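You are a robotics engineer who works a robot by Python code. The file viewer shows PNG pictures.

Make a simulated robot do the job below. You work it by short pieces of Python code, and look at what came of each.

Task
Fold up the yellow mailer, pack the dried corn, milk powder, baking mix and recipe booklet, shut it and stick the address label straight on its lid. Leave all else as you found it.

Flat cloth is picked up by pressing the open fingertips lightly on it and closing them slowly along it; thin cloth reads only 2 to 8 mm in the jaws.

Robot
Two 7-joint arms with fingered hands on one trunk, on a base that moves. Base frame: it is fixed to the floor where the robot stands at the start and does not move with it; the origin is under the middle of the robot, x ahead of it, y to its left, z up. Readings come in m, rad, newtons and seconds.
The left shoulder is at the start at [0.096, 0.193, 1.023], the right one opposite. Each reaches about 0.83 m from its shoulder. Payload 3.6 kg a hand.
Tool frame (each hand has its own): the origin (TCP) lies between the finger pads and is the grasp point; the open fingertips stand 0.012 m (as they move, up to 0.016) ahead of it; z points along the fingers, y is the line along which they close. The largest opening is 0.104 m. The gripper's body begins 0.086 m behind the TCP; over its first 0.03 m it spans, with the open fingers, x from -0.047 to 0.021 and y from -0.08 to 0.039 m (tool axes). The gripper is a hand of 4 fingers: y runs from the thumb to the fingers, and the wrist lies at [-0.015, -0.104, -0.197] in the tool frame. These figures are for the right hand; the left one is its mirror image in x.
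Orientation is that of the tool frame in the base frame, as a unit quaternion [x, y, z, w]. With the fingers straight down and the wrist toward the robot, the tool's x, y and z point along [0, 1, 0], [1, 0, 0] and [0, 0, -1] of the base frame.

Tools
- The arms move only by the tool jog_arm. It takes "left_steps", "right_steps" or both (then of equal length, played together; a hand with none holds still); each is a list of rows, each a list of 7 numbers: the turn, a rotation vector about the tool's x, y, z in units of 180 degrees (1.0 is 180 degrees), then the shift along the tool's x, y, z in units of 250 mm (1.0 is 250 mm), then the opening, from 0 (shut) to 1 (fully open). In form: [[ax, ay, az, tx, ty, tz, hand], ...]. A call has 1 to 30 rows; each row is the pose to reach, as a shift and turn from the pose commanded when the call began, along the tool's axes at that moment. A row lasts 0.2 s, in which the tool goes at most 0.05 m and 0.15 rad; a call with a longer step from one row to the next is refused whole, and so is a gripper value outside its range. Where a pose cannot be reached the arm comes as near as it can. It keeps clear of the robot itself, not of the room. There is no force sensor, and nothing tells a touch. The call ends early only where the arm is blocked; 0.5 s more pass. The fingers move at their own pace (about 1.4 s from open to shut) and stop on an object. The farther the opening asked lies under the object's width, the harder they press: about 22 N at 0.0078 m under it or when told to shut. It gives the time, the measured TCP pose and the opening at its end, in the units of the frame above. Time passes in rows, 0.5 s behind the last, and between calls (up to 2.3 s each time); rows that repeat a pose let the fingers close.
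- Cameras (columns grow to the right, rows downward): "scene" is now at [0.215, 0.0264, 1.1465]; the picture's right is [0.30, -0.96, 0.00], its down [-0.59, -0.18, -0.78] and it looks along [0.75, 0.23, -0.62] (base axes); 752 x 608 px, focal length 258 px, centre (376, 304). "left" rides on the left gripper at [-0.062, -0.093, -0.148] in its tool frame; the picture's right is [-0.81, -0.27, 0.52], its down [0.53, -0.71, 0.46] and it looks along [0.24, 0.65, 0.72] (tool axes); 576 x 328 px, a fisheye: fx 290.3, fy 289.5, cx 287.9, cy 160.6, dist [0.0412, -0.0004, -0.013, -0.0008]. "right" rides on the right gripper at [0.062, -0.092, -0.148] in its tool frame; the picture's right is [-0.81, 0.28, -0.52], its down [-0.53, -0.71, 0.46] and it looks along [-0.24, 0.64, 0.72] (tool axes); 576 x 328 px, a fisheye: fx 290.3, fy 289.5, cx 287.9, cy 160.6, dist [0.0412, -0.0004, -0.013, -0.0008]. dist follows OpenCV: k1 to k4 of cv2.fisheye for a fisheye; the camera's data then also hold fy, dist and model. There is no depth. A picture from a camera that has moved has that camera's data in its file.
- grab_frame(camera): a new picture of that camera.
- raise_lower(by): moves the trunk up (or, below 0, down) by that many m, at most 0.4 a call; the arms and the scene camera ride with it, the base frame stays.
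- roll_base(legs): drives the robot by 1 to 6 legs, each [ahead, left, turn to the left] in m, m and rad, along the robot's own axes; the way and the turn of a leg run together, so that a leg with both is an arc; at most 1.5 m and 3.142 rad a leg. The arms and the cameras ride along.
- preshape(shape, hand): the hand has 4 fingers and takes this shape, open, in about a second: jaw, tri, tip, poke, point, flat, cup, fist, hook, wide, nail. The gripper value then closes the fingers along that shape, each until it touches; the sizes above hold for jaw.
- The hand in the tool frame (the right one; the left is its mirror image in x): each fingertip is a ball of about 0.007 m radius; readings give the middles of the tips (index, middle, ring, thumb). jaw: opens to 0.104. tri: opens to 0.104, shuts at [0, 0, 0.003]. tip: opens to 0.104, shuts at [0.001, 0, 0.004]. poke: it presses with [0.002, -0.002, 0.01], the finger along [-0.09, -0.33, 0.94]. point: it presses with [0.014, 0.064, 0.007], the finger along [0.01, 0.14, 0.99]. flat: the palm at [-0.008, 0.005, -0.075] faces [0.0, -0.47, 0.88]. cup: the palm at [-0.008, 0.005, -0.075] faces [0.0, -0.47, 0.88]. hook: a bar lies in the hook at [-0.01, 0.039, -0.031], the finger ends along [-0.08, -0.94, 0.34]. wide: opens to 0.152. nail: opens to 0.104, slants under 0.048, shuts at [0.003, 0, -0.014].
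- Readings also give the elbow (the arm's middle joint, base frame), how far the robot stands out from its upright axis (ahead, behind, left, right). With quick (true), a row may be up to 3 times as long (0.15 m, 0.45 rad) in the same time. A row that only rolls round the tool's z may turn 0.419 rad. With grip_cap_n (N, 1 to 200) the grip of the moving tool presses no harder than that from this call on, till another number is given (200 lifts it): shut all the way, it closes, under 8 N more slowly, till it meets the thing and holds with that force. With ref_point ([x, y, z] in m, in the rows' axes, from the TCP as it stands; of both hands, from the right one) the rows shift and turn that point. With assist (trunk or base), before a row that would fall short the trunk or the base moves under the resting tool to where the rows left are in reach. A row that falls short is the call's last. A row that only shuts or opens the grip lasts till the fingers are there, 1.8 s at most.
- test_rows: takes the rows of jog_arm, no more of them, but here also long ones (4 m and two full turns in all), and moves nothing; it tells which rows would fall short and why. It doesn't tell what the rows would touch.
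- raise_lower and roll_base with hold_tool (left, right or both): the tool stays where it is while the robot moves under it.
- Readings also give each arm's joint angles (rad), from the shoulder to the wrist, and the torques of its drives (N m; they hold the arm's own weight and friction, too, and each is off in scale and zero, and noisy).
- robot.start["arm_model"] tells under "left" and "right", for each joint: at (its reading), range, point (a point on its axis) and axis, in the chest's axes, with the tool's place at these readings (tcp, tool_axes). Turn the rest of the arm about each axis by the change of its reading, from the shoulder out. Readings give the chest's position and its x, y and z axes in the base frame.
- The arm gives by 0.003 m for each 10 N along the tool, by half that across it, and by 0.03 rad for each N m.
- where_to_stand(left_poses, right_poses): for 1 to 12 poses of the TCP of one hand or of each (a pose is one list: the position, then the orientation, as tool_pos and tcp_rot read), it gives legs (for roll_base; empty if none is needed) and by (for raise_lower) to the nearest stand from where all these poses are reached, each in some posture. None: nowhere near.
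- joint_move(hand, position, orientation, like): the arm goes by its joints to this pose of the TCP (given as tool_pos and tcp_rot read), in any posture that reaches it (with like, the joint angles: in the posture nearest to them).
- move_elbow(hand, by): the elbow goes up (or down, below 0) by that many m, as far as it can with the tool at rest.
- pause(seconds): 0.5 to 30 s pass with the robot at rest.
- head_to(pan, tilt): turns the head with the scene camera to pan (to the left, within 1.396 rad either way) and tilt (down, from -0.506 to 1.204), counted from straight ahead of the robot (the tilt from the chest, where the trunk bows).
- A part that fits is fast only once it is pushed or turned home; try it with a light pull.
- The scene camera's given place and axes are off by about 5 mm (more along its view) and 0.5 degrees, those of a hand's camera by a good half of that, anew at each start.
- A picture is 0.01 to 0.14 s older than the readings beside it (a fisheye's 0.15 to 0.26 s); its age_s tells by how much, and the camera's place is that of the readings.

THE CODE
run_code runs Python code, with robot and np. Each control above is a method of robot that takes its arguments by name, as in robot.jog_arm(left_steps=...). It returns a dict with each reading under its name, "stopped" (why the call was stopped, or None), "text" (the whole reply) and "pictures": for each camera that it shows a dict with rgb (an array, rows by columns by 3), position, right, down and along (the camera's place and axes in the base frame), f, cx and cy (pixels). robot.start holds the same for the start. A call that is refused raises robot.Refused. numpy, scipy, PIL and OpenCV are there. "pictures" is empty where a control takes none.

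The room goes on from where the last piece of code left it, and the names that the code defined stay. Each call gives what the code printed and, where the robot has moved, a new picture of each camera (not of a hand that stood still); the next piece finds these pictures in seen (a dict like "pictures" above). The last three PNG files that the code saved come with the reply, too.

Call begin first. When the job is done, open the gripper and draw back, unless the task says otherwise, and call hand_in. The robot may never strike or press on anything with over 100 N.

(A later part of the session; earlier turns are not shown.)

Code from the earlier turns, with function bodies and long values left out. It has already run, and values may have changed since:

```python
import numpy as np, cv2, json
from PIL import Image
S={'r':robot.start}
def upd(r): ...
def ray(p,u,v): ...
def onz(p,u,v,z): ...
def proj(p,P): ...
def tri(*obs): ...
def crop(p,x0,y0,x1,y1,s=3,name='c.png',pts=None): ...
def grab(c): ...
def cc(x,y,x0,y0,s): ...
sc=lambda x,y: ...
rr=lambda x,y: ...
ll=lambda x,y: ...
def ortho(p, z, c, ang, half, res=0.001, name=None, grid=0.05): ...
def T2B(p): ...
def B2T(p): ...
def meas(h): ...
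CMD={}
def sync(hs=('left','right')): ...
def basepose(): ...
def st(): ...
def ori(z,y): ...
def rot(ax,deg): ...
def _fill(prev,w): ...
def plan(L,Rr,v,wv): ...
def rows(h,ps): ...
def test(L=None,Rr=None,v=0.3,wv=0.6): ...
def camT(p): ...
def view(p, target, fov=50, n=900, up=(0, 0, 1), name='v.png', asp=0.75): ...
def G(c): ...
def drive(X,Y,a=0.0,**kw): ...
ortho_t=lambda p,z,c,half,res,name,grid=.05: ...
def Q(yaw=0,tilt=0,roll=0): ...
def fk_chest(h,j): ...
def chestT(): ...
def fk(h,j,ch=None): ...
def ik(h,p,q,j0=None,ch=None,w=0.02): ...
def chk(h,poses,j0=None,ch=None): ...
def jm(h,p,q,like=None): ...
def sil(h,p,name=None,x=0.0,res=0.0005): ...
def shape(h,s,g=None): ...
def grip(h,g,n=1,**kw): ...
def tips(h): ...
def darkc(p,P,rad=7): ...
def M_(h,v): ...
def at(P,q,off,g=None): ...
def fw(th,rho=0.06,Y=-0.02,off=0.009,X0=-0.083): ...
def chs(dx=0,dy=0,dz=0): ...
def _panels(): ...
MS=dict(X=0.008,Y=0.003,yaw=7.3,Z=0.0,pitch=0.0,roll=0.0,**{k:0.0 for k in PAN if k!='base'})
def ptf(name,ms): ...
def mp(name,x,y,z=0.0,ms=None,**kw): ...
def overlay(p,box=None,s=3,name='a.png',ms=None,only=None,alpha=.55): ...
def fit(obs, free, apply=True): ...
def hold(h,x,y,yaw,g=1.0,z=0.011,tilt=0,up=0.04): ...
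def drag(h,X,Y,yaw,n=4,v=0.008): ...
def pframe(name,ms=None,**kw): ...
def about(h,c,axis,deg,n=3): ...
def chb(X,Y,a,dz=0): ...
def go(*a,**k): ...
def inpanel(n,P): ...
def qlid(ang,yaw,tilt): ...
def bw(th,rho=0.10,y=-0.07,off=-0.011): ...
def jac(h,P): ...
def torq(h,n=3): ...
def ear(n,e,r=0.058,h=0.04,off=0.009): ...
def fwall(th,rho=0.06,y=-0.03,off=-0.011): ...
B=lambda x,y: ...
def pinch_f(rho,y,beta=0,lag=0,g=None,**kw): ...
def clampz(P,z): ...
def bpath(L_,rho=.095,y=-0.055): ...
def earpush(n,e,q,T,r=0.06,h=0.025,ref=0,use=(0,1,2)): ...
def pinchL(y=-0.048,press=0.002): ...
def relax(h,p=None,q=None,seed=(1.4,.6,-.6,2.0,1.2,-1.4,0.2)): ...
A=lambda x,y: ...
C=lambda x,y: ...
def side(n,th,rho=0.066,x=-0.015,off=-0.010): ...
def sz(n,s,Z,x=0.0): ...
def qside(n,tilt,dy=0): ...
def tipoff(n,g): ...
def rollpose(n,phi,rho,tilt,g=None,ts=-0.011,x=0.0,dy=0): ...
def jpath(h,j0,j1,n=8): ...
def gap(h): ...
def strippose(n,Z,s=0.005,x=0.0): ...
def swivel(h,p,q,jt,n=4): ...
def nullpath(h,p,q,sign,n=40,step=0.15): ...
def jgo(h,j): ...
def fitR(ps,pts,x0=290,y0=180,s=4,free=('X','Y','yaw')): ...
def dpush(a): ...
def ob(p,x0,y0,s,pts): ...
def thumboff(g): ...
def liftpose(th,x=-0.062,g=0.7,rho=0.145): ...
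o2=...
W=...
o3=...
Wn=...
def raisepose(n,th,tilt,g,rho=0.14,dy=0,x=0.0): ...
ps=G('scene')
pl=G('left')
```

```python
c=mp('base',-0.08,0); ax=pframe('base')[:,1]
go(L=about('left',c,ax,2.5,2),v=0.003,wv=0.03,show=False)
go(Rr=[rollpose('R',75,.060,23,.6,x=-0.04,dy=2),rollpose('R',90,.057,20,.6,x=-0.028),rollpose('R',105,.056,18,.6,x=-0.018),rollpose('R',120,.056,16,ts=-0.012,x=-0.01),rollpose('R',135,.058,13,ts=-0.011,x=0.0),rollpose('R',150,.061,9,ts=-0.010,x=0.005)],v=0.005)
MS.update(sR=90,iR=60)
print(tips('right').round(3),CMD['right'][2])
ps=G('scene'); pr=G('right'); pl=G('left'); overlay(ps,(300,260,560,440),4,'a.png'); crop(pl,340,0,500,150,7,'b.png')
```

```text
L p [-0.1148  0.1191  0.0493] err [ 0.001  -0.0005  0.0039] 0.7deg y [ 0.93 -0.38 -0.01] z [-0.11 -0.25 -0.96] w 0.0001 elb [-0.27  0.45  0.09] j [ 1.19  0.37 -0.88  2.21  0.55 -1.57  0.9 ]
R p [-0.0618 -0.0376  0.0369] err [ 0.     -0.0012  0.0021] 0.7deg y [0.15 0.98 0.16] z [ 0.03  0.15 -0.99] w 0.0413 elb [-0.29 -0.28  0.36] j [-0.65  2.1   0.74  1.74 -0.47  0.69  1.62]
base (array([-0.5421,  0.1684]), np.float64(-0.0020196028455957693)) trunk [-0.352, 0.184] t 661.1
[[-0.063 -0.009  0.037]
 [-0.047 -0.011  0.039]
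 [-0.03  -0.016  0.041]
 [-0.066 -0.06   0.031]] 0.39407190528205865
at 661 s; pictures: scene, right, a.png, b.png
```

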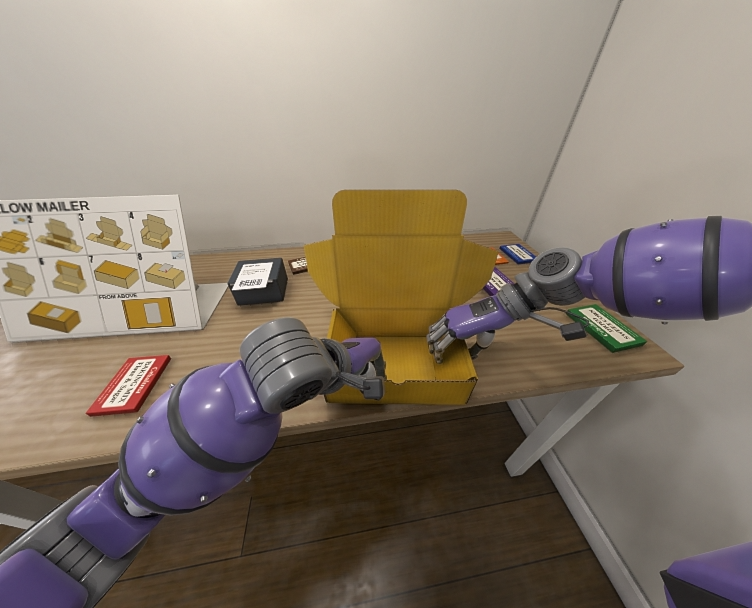

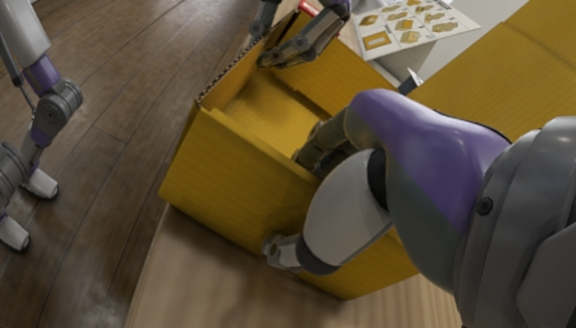

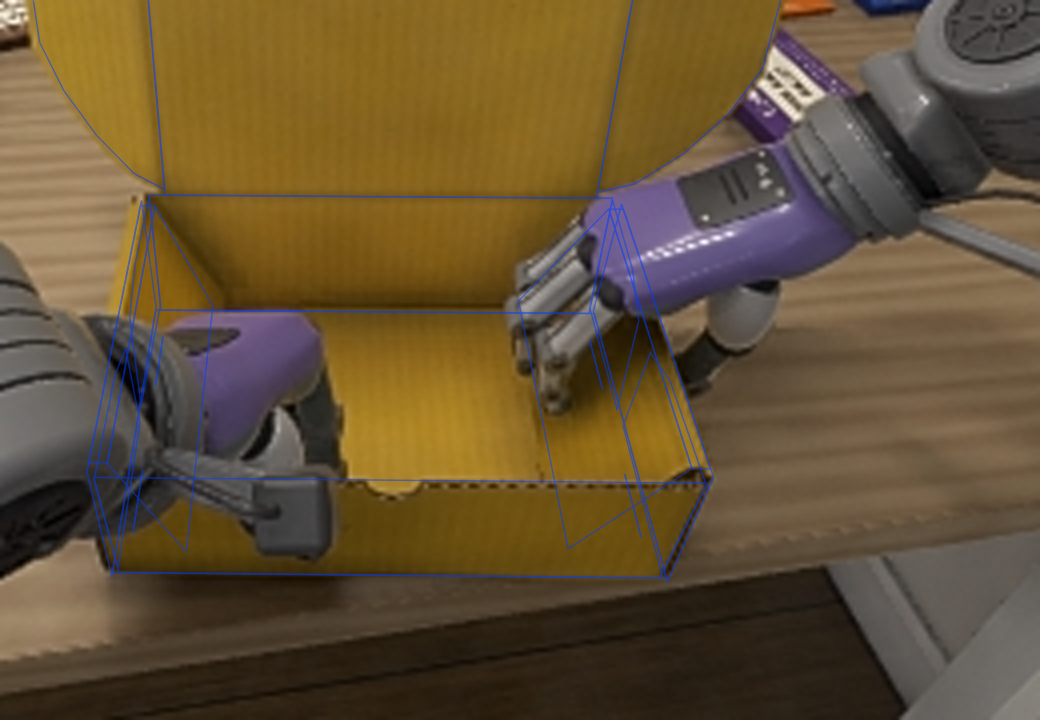

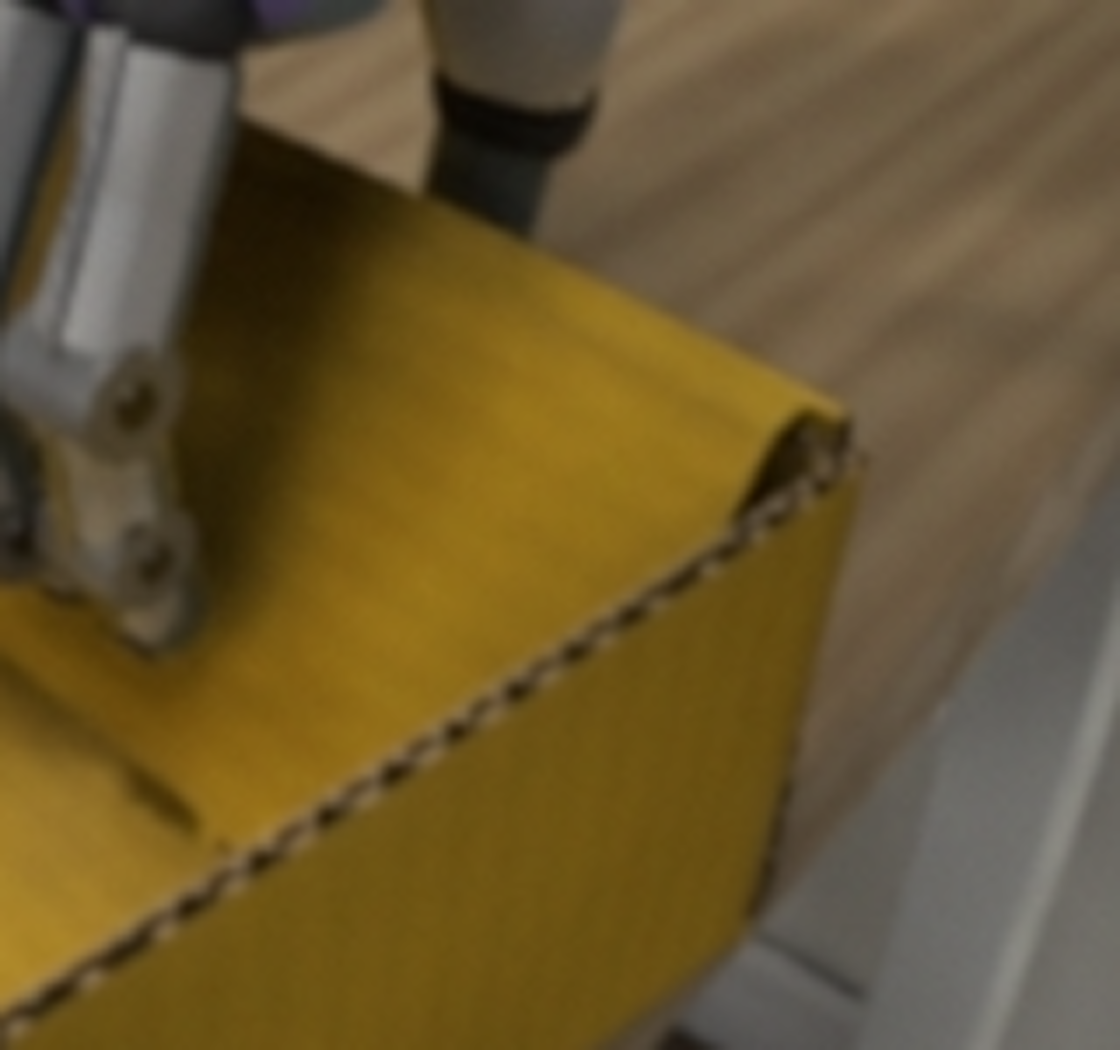

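```python
pic=[]
def snap(cam,box,s=5):
    p=G(cam); x0,y0,x1,y1=box; im=cv2.resize(np.ascontiguousarray(p['rgb'][y0:y1,x0:x1]),None,fx=s,fy=s,interpolation=cv2.INTER_CUBIC); pic.append(im); return p
def sheet(name='s.png',cols=3):
    ims=list(pic); h,w=ims[0].shape[:2]
    while len(ims)%cols: ims.append(np.zeros_like(ims[0]))
    Image.fromarray(np.vstack([np.hstack(ims[i:i+cols]) for i in range(0,len(ims),cols)])).save(name); pic.clear()
BX=(410,35,480,105)
go(Rr=[rollpose('R',160,.062,5,ts=-0.010,x=0.005)],v=0.005,show=False); snap('left',BX,6)
p=sz('R',0.010,0.026,-0.006); q0=qside('R',0)
go(Rr=[(p,q0,0.15)],v=0.005,show=False); grip('right',0,n=2,grip_cap_n=30); print(S['r']['right_width'],gap('right')); snap('left',BX,6)
p=sz('R',0.006,0.026,-0.006)
for d in (11,1,11,1):
    go(Rr=[(p,q0*rot('x',-d),0.0)],wv=0.09,show=False); snap('left',BX,6)
    print(d,S['r']['right_width'],gap('right'),(meas('right')[0]-p).round(4))
sheet()
```

```text
0.0243 0.0199
11 0.0239 0.0183 [0.0004 0.0033 0.0042]
1 0.0239 0.0164 [0.0003 0.0023 0.0058]
11 0.0242 0.0167 [-0.0008  0.0012  0.0049]
1 0.0205 0.0155 [0.001  0.0037 0.0071]
at 668 s; pictures: scene, right, s.png
```

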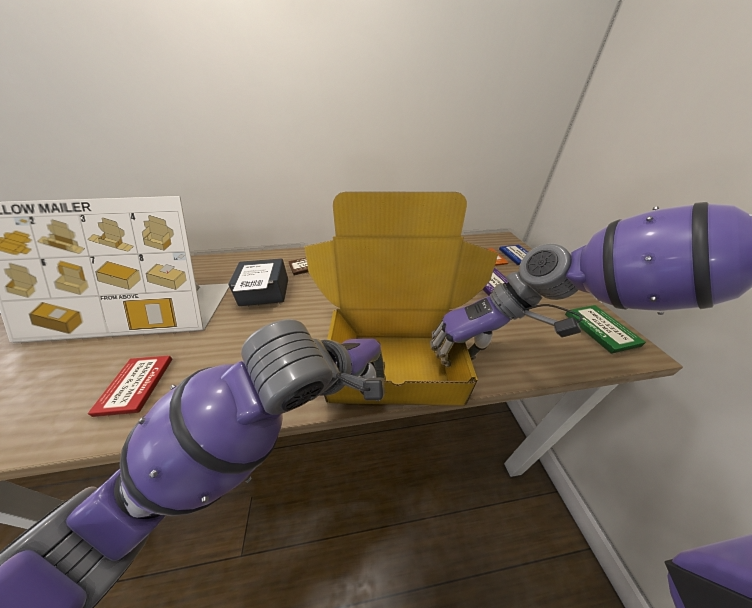

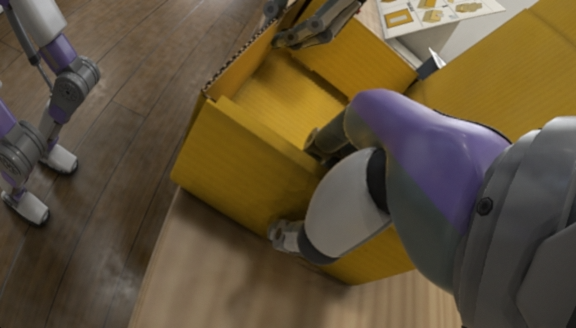

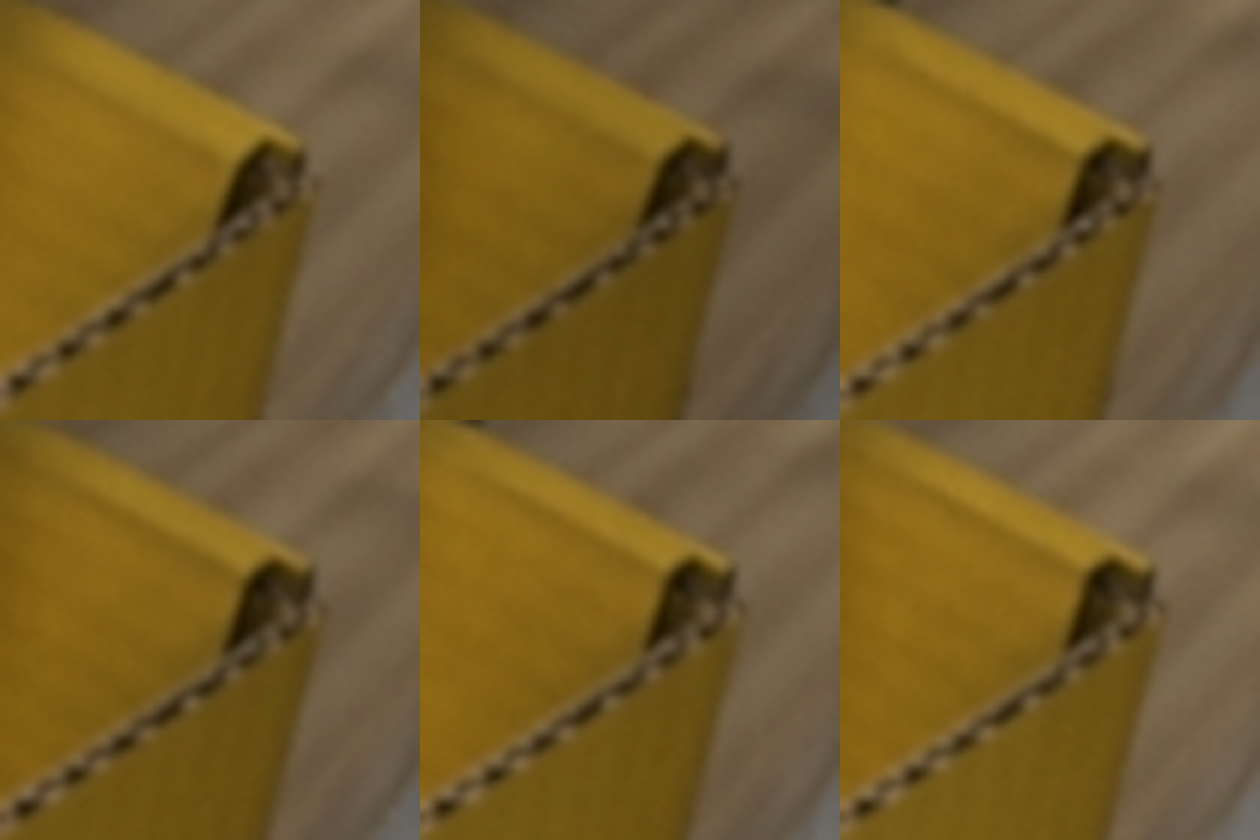

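```python
p=meas('right')[0]-[0,0,0.001]
for d in (11,1,11,1,11,1):
    go(Rr=[(p,q0*rot('x',-d),0.0)],wv=0.09,show=False); snap('left',BX,6)
    print(d,S['r']['right_width'],gap('right'),(meas('right')[0]-p).round(4))
sheet(); print(tips('right').round(4))
```

```text
11 0.0181 0.0115 [-0.0006  0.001   0.0002]
1 0.0162 0.0116 [0.0003 0.0002 0.0013]
11 0.015 0.0079 [0.0007 0.0003 0.0013]
1 0.0143 0.0082 [-0.      0.0006  0.0022]
11 0.0123 0.0055 [ 0.0017 -0.0006  0.0014]
1 0.0099 0.0052 [0.0006 0.0017 0.0009]
[[-0.0677 -0.0313  0.0304]
 [-0.0507 -0.0335  0.0312]
 [-0.0328 -0.0347  0.0345]
 [-0.0635 -0.0514  0.0303]]
at 673 s; pictures: scene, right, s.png
```

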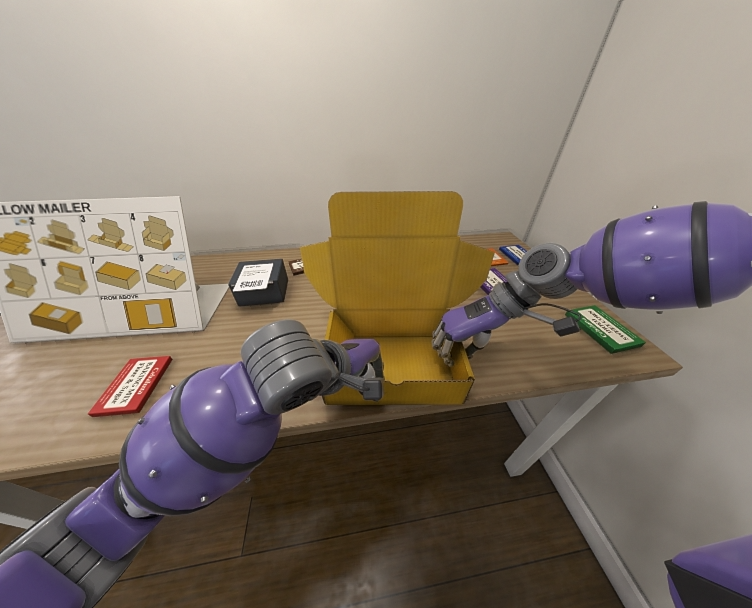

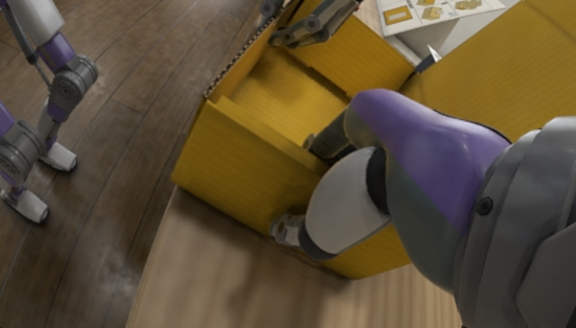

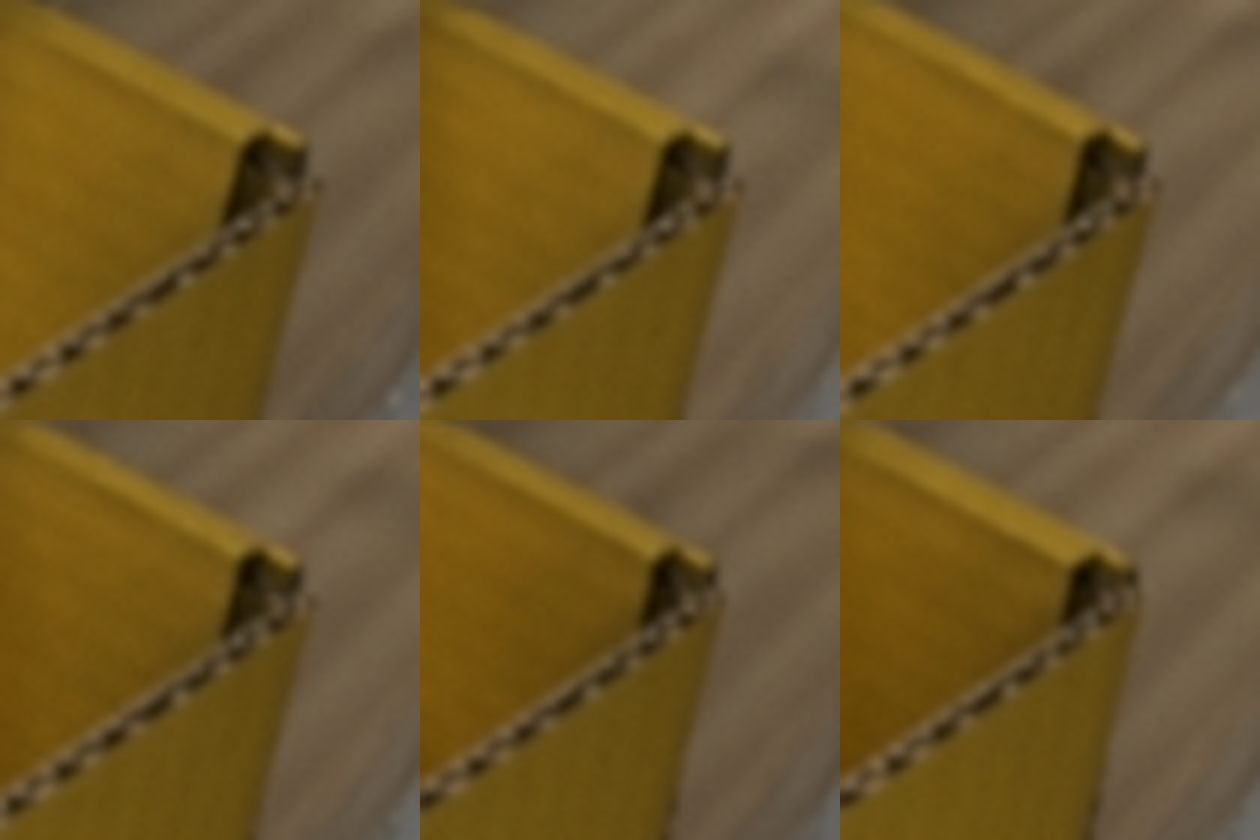

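```python
for d,dz in ((6,0),(-5,-0.002),(-7,-0.005)):
    go(Rr=[(p+[0,0,dz],q0*rot('x',-d),0.0)],wv=0.09,show=False); snap('left',BX,6)
    print(d,S['r']['right_width'],gap('right'),(meas('right')[0]-CMD['right'][0]).round(4))
upd(robot.pause(seconds=4)); snap('left',BX,6)
grip('right',0.5,n=3,grip_cap_n=22); snap('left',BX,6)
go(Rr=[(p+[0,0,0.03],qside('R',2),0.5),(p+[0,0,0.09],qside('R',5),0.5)],v=0.02)
pl=snap('left',BX,6); sheet(); crop(pl,300,0,500,150,6,'b.png')
```

```text
6 0.0098 0.0051 [0.0008 0.0002 0.0016]
-5 0.0098 0.0045 [0.0008 0.0016 0.0021]
-7 0.0099 0.0045 [0.0008 0.0017 0.0046]
L p [-0.1147  0.12    0.047 ] err [0.0012 0.0005 0.0016] 0.3deg y [ 0.93 -0.38 -0.01] z [-0.11 -0.25 -0.96] w 0.0001 elb [-0.27  0.46  0.08] j [ 1.19  0.38 -0.88  2.21  0.55 -1.57  0.9 ]
R p [-0.0623 -0.0425  0.1225] err [0.0004 0.0016 0.0004] 0.5deg y [0.16 0.98 0.09] z [ 0.02  0.09 -1.  ] w 0.0518 elb [-0.31 -0.28  0.41] j [-0.35  2.11  0.66  1.79 -0.55  0.83  1.86]
base (array([-0.5421,  0.1684]), np.float64(-1.9602845595767526e-05)) trunk [-0.352, 0.184] t 683.1
at 683 s; pictures: scene, right, s.png, b.png
```

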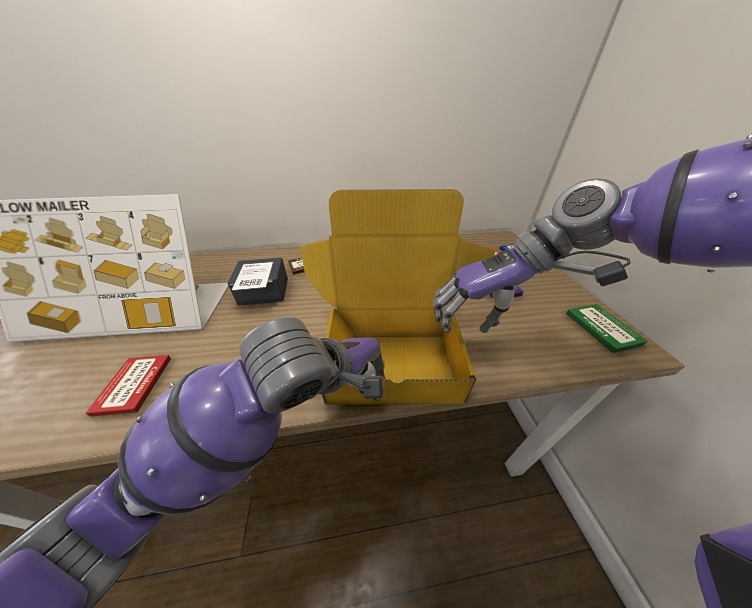

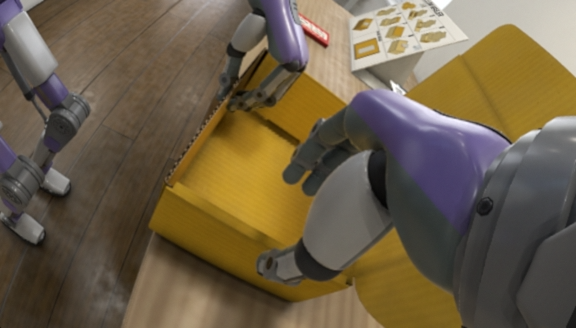

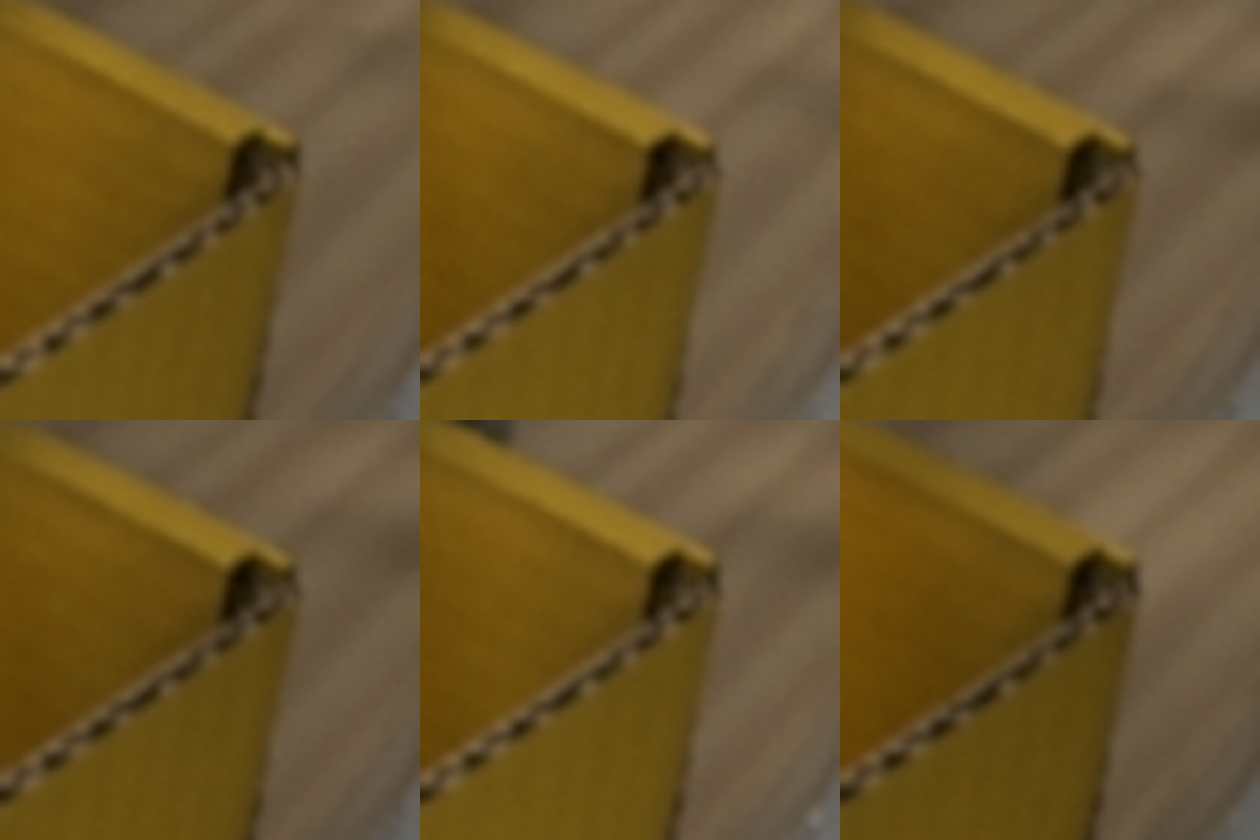

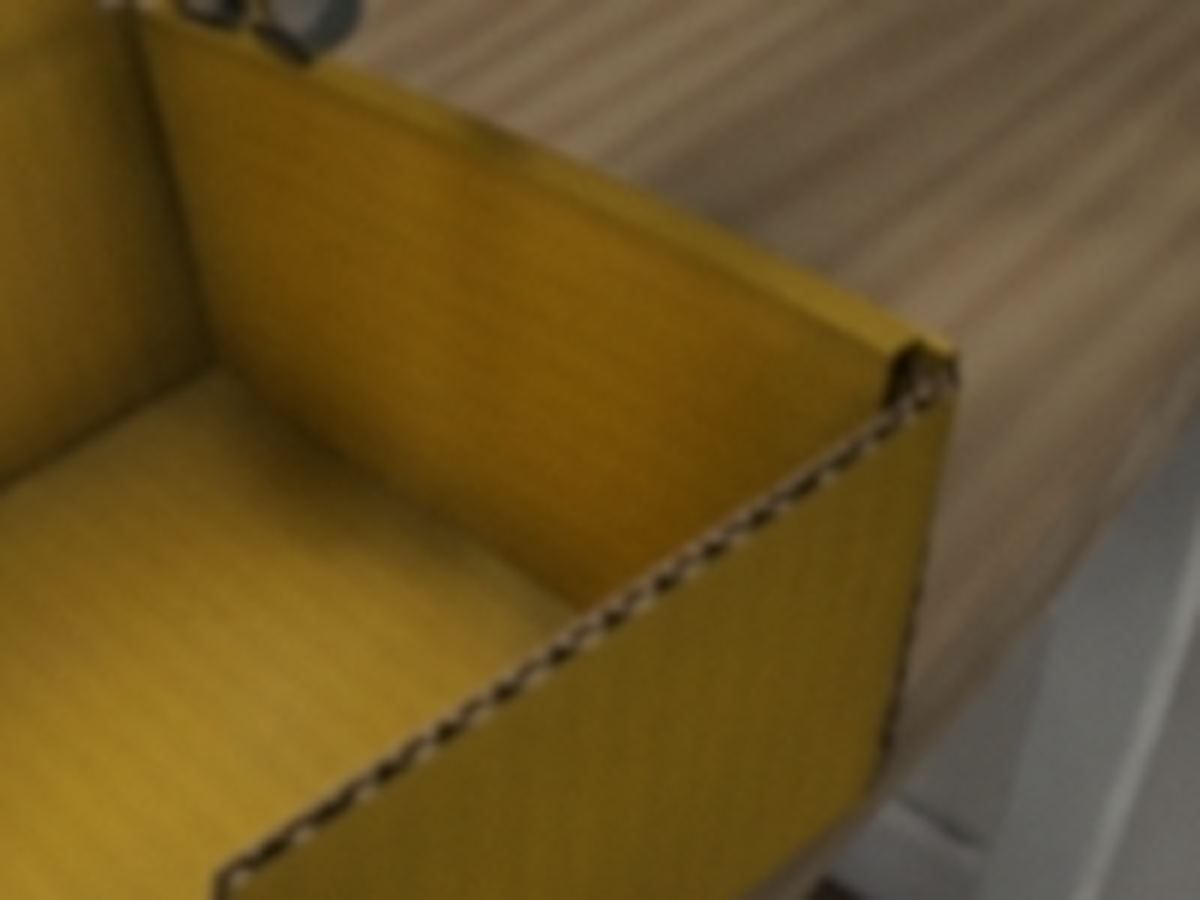

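```python
MS.update(sR=90,iR=90,f=89)
grip('left',0.45,n=2)
p,q,g=CMD['left']
go(L=[(p-q.apply([0,0,0.07]),q,0.45)],v=0.02,show=False)
W=[(sz('L',0.03,0.135,-0.03),qside('L',5,35),0.55),(sz('L',0.017,0.125,-0.008),qside('L',2),0.55)]
chk('left',W+[(sz('L',0.017,0.03,-0.008),qside('L',2))])
go(L=W,v=0.02)
ps=G('scene'); pr=G('right'); pl=G('left'); overlay(ps,(290,260,520,440),4,'a.png'); overlay(pl,None,2,'b.png')
```

```text
l [-0.053  0.167  0.135] e 0.0000 0.0 j [ 1.43  0.42 -0.65  1.98  1.12 -1.54 -0.03] marg 0.47 elb [-0.22  0.47  0.15] wr [-0.09  0.28  0.32]
l [-0.029  0.177  0.125] e 0.0000 0.0 j [ 1.56  0.3  -0.64  1.54  1.43 -1.72 -0.77] marg 0.29 elb [-0.19  0.44  0.17] wr [0.   0.28 0.32]
l [-0.029  0.177  0.03 ] e 0.0000 0.0 j [ 1.4   0.32 -0.7   1.49  1.35 -1.58 -0.93] marg 0.43 elb [-0.22  0.44  0.13] wr [0.   0.28 0.22]
L p [-0.0278  0.1752  0.1258] err [ 0.001  -0.0014  0.0008] 0.5deg y [-0.17 -0.99  0.04] z [-0.   -0.04 -1.  ] w 0.0565 elb [-0.19  0.45  0.19] j [ 1.61  0.37 -0.76  1.52  1.52 -1.62 -0.78]
R p [-0.0623 -0.0427  0.1226] err [0.0004 0.0014 0.0005] 0.3deg y [0.16 0.98 0.09] z [ 0.02  0.09 -1.  ] w 0.0518 elb [-0.31 -0.29  0.4 ] j [-0.38  2.09  0.69  1.79 -0.58  0.83  1.88]
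base (array([-0.5421,  0.1684]), np.float64(-1.9602845595767526e-05)) trunk [-0.352, 0.184] t 689.2
at 689 s; pictures: scene, left, a.png, b.png
```

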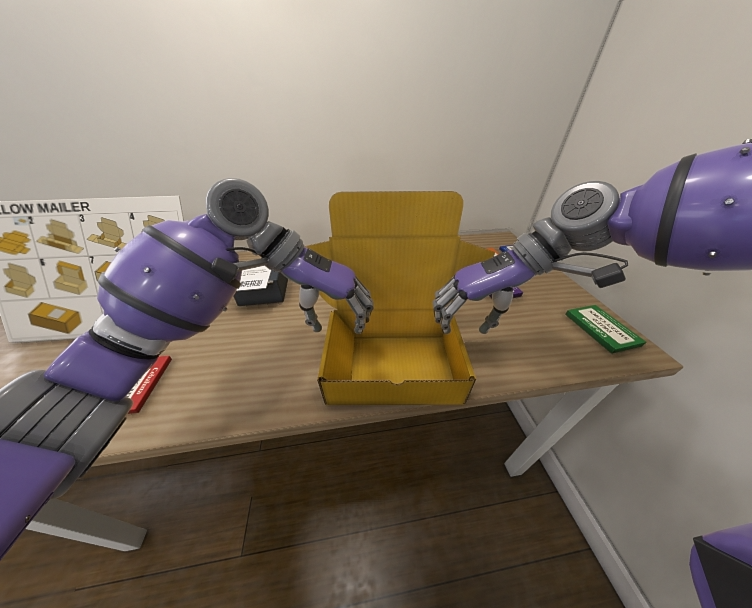

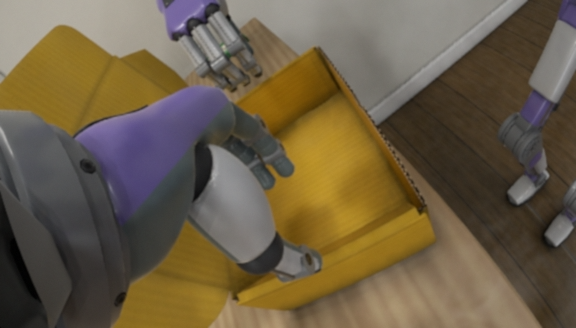

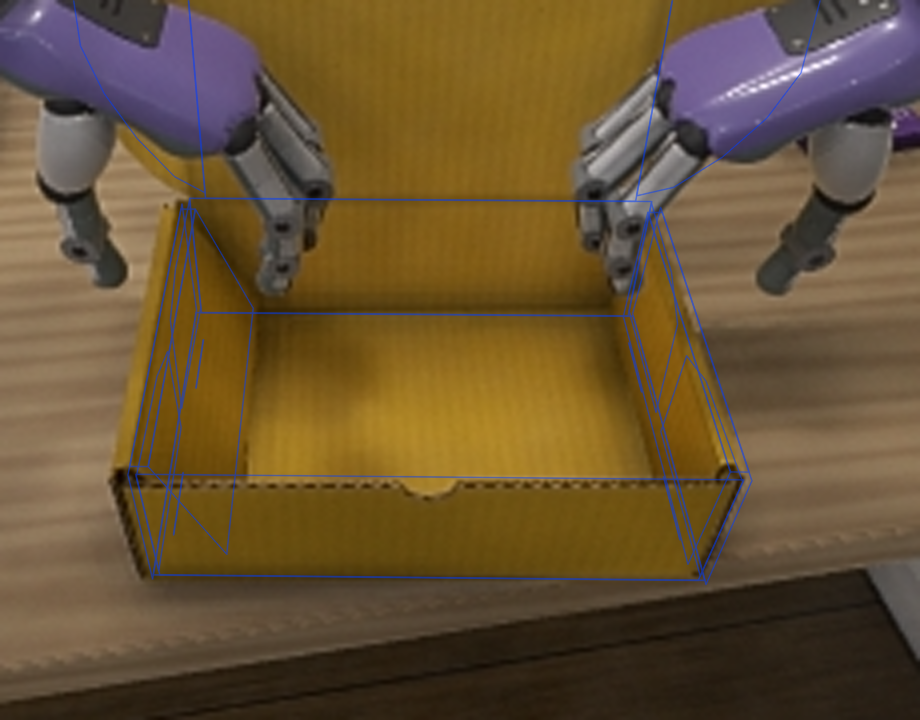

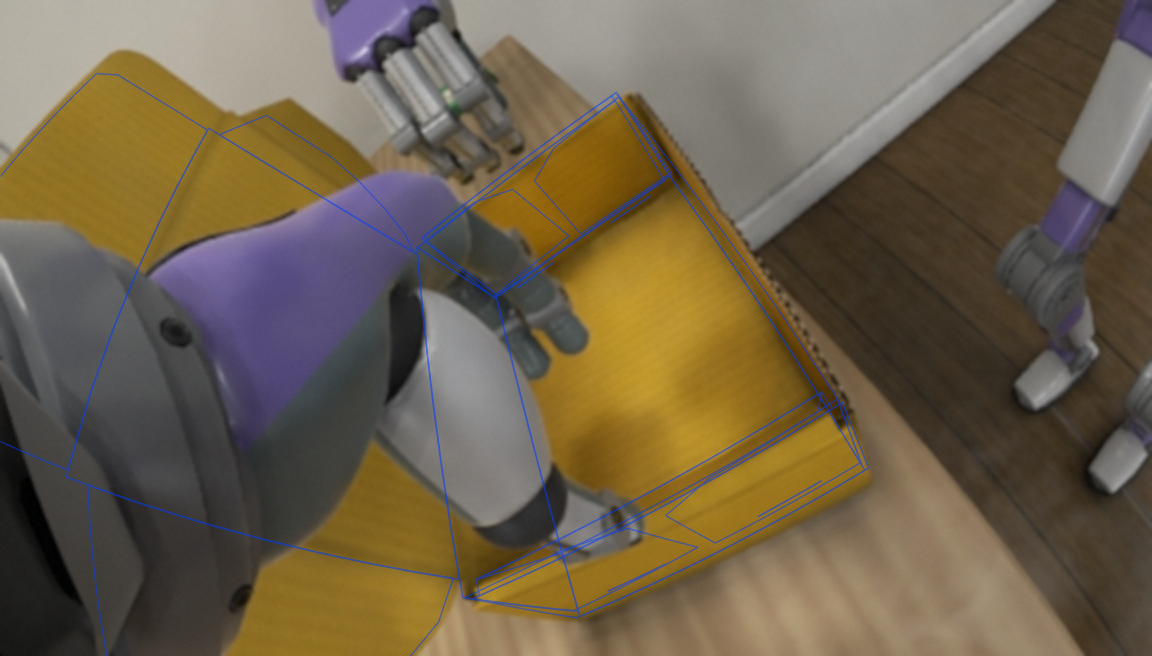

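```python
MS['Y']+=0.004; MS['yaw']=-8.7
q0=qside('L',0)
go(L=[(sz('L',0.018,0.06,-0.008),qside('L',2),0.55),(sz('L',0.018,0.034,-0.008),qside('L',2),0.55)],v=0.012,show=False)
go(L=[(sz('L',0.014,0.030,-0.008),q0,0.3),(sz('L',0.010,0.029,-0.008),q0,0.1)],v=0.003,show=False); print(grip('left',0,n=2,grip_cap_n=30),gap('left'))
def rock(h,q0,seq,stop=0.0105):
    for d in seq:
        p=meas(h)[0]; pc=CMD[h][0]; pn=pc+0.7*(p-pc)
        go(**{'L' if h=='left' else 'Rr':[(pn,q0*rot('x',-d),0.0)]},wv=0.09,show=False)
        w=S['r'][h+'_width']; print(d,w,gap(h),meas(h)[0].round(4),(meas(h)[0]-pn).round(4))
        if w<stop and d<5: break
rock('left',q0,[11,1]*5)
ps=G('scene'); pr=G('right'); crop(ps,290,300,450,420,6,'a.png'); crop(pr,180,20,380,170,5,'c.png')
```

```text
0.0125 0.0036
11 0.0118 0.0051 [-0.0275  0.1868  0.0299] [ 0.0006 -0.0003  0.0002]
1 0.0108 0.0051 [-0.0262  0.1865  0.0312] [ 0.0015 -0.0005  0.0014]
11 0.0108 0.0049 [-0.0253  0.1859  0.0324] [ 0.0014 -0.0007  0.0016]
1 0.0108 0.0049 [-0.0255  0.1854  0.0334] [ 0.0002 -0.0007  0.0015]
11 0.0113 0.0049 [-0.0257  0.1851  0.0336] [-0.0001 -0.0005  0.0006]
1 0.0113 0.005 [-0.0242  0.1844  0.0337] [ 0.0014 -0.0009  0.0003]
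11 0.0113 0.0049 [-0.0239  0.1844  0.0337] [ 0.0007 -0.0003  0.0001]
1 0.0111 0.0058 [-0.0249  0.183   0.0347] [-0.0008 -0.0015  0.001 ]
11 0.0103 0.0057 [-0.0237  0.183   0.035 ] [ 0.001  -0.0004  0.0006]
1 0.0102 0.0057 [-0.0224  0.1832  0.0365] [0.0016 0.0001 0.0017]
at 703 s; pictures: scene, left, a.png, c.png
```

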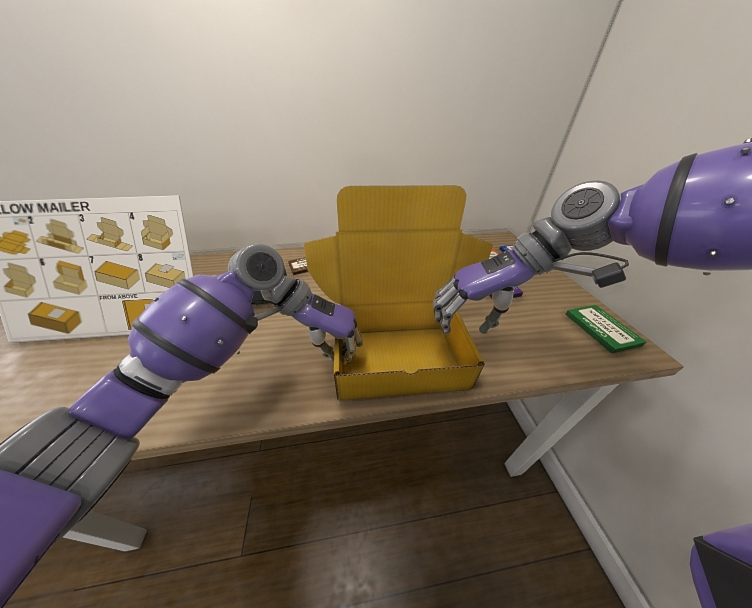

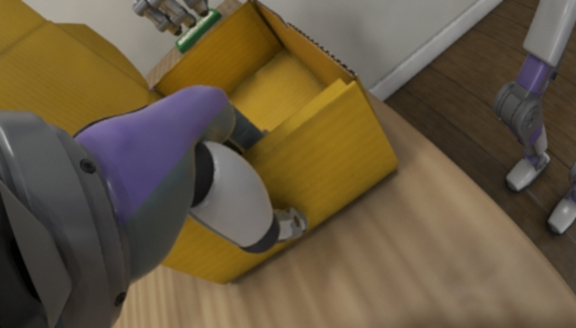

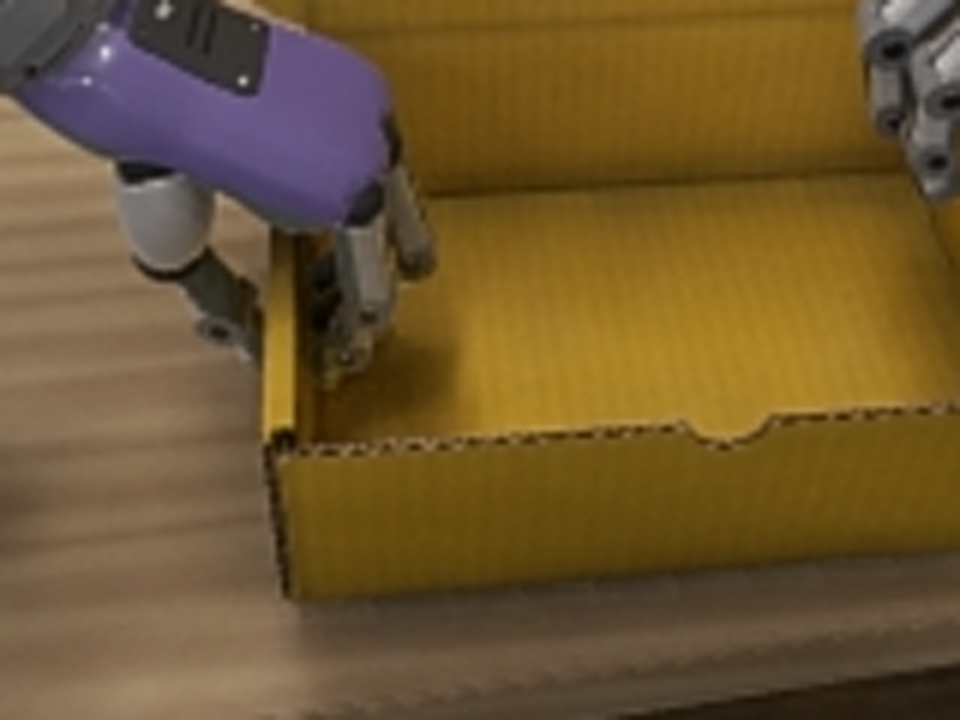

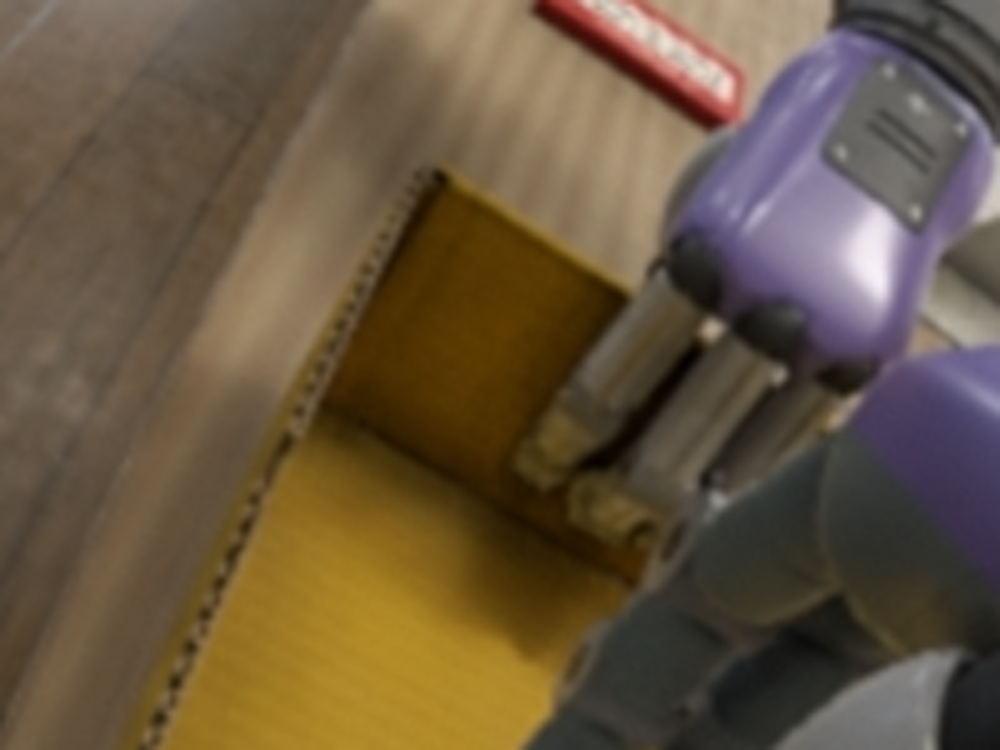

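```python
p=CMD['left'][0].copy(); p[2]=0.028
for d,dz in ((3,0),(-5,-0.002),(-7,-0.004)):
    go(L=[(p+[0,0,dz],q0*rot('x',-d),0.0)],wv=0.09,v=0.004,show=False)
    print(d,S['r']['left_width'],gap('left'),(meas('left')[0]-CMD['left'][0]).round(4))
upd(robot.pause(seconds=4))
grip('left',0.5,n=3,grip_cap_n=22)
go(L=[(p+[0,0,0.03],qside('L',2),0.5),(p+[0,0,0.10],qside('L',5),0.5)],v=0.02)
ps=G('scene'); pr=G('right'); pl=G('left'); crop(ps,300,290,510,420,5,'a.png'); crop(pr,180,20,380,170,5,'c.png')
```

```text
3 0.0102 0.0058 [0.0012 0.0007 0.0001]
-5 0.0104 0.0065 [0.0013 0.0001 0.0016]
-7 0.0104 0.0061 [ 0.0007 -0.001   0.0041]
L p [-0.0233  0.1819  0.1291] err [ 0.0006 -0.0012  0.0011] 0.4deg y [-0.15 -0.98  0.09] z [-0.01 -0.09 -1.  ] w 0.0515 elb [-0.2   0.46  0.19] j [ 1.6   0.39 -0.73  1.52  1.55 -1.6  -0.8 ]
R p [-0.0633 -0.0425  0.1218] err [-0.0006  0.0015 -0.0003] 0.3deg y [0.16 0.98 0.09] z [ 0.02  0.09 -1.  ] w 0.0518 elb [-0.31 -0.29  0.4 ] j [-0.38  2.09  0.69  1.79 -0.58  0.84  1.88]
base (array([-0.5421,  0.1684]), np.float64(-1.9602845595767526e-05)) trunk [-0.352, 0.184] t 712.2
at 712 s; pictures: scene, left, a.png, c.png
```

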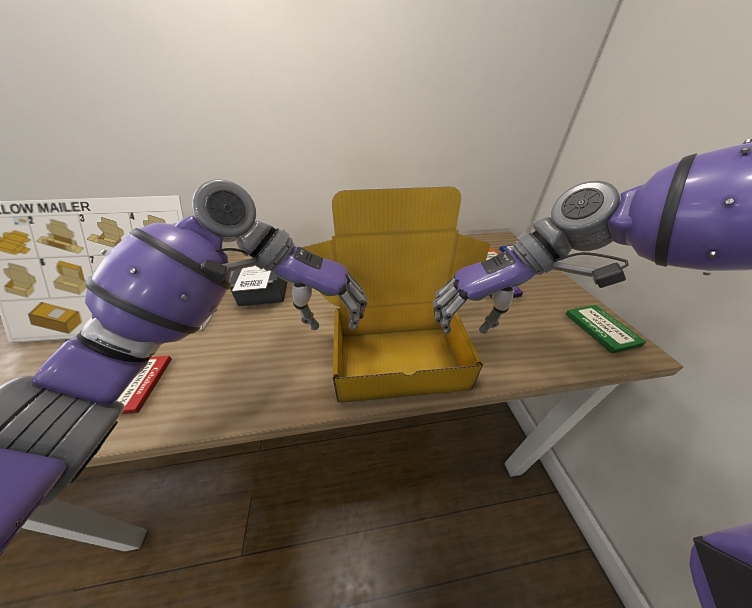

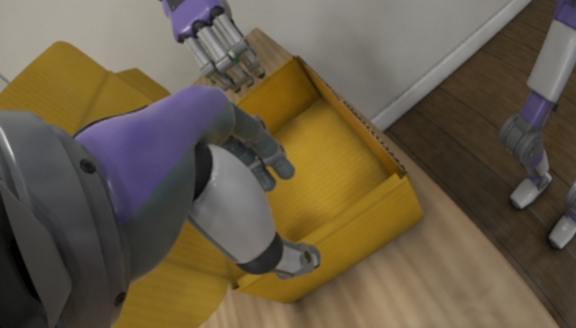

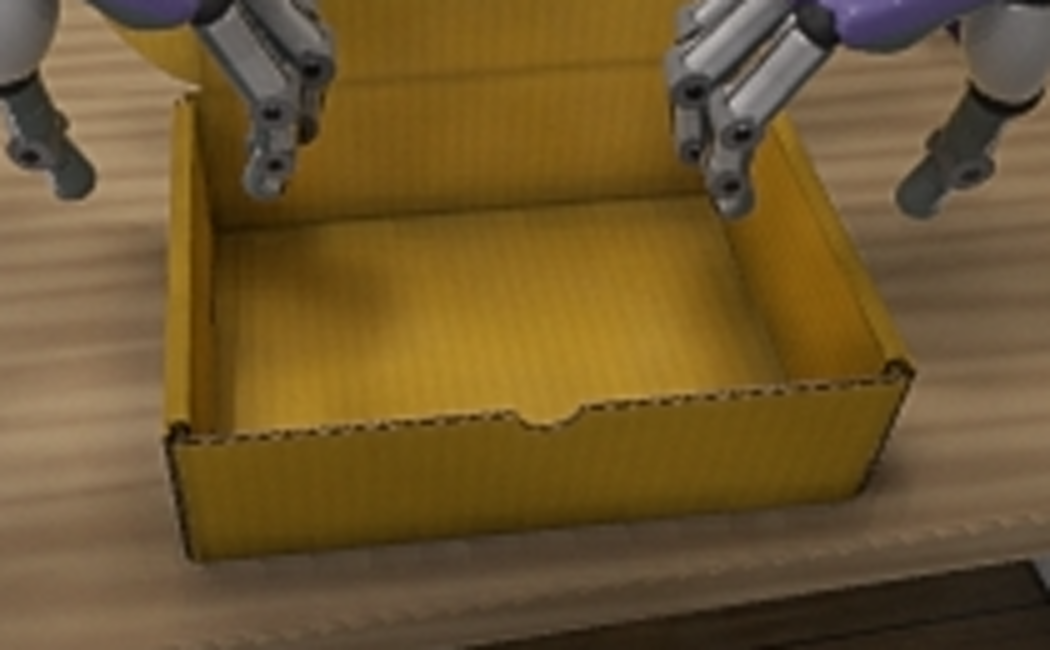

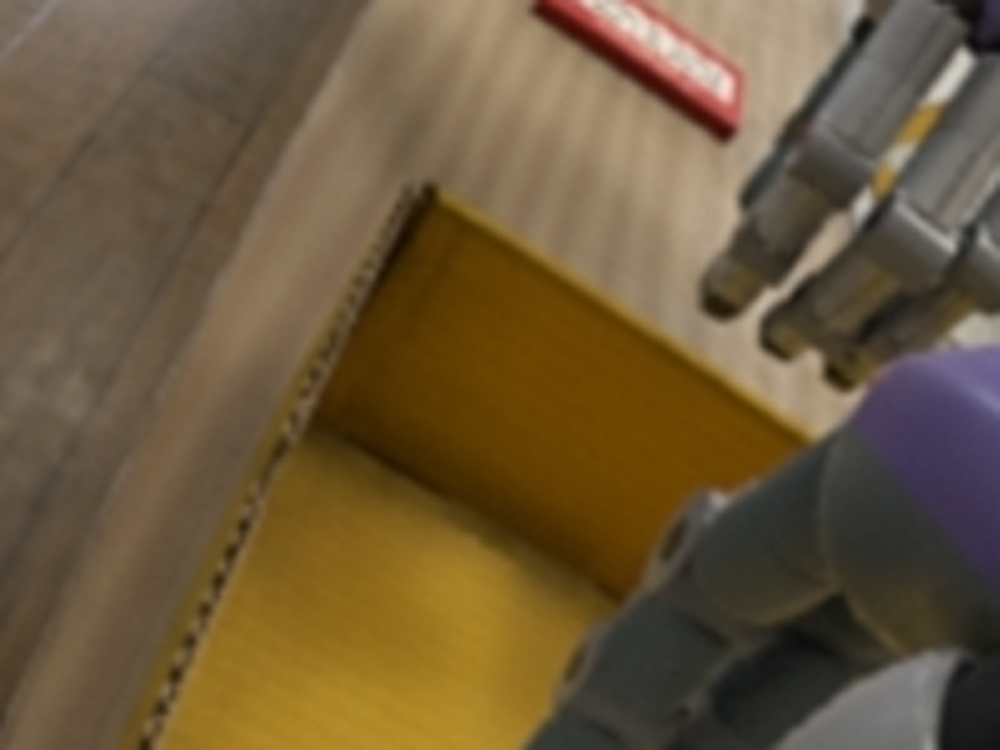

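```python
MS.update(iL=90,sL=90,oL=90,oR=90,f=89,b=87)
o3=ob(ps,300,290,5,[(190,560,'oL',-.082,.125),(863,493,'oR',-.082,-.125),(168,437,'oL',-.082,.2045),(913,373,'oR',-.082,-.2045),(177,97,'oL',.082,.2045)])
o2=ob(pl,0,0,1,[(423,214,'oL',-.082,.125),(289,303,'oL',.082,.125),(406,176,'oL',-.082,.2045),(296,56,'oR',-.082,-.2045)])
fit(o2+o3,['X','Y','yaw'])
overlay(ps,(300,290,510,420),5,'a.png',only=['base','f','b','oL','oR','iL','iR'])
go(L=[strippose('L',0.11,s=0.005)],Rr=[strippose('R',0.11,s=0.005)],v=0.02,show=False); grip('left',0,n=2)
for Z in (0.088,0.083,0.079,0.076):
    go(L=[strippose('L',Z,s=0.004)],Rr=[strippose('R',Z,s=0.004)],v=0.005,show=False)
    for h in ('left','right'): print(Z,h,'tips bottom',(tips(h)[:,2]-0.007).round(4),'err',(meas(h)[0]-CMD[h][0]).round(4))
upd(robot.pause(seconds=4))
for h in ('left','right'): print(h,'tips bottom',(tips(h)[:,2]-0.007).round(4))
```

```text
{'X': -0.0239, 'Y': 0.0555, 'yaw': -2.8326} res [ 1.1  1.8  0.6  0.2 -0.5  0.9 -0.9  2.   1.8  1.2 -0.1  1.9  1.7  0.4  1.1  0.2  1.4  1.5]
0.088 left tips bottom [0.089  0.0895 0.0919 0.0918] err [0.0008 0.0006 0.0015]
0.088 right tips bottom [0.0883 0.0896 0.0925 0.0914] err [-0.0005  0.0006  0.0008]
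0.083 left tips bottom [0.0834 0.0839 0.0868 0.0862] err [0.0011 0.0004 0.0009]
0.083 right tips bottom [0.0838 0.0851 0.088  0.0869] err [-0.0014  0.0024  0.0013]
0.079 left tips bottom [0.0847 0.0852 0.0874 0.0869] err [0.0004 0.0001 0.0057]
0.079 right tips bottom [0.0835 0.0848 0.0877 0.0853] err [-0.0013  0.0024  0.005 ]
0.076 left tips bottom [0.0844 0.0854 0.0871 0.0864] err [ 0.0004 -0.0002  0.0084]
0.076 right tips bottom [0.0835 0.085  0.0879 0.0854] err [0.0011 0.0024 0.0081]
left tips bottom [0.0844 0.0854 0.0871 0.0868]
right tips bottom [0.0813 0.0833 0.0862 0.0849]
at 722 s; pictures: scene, right, left, a.png
```

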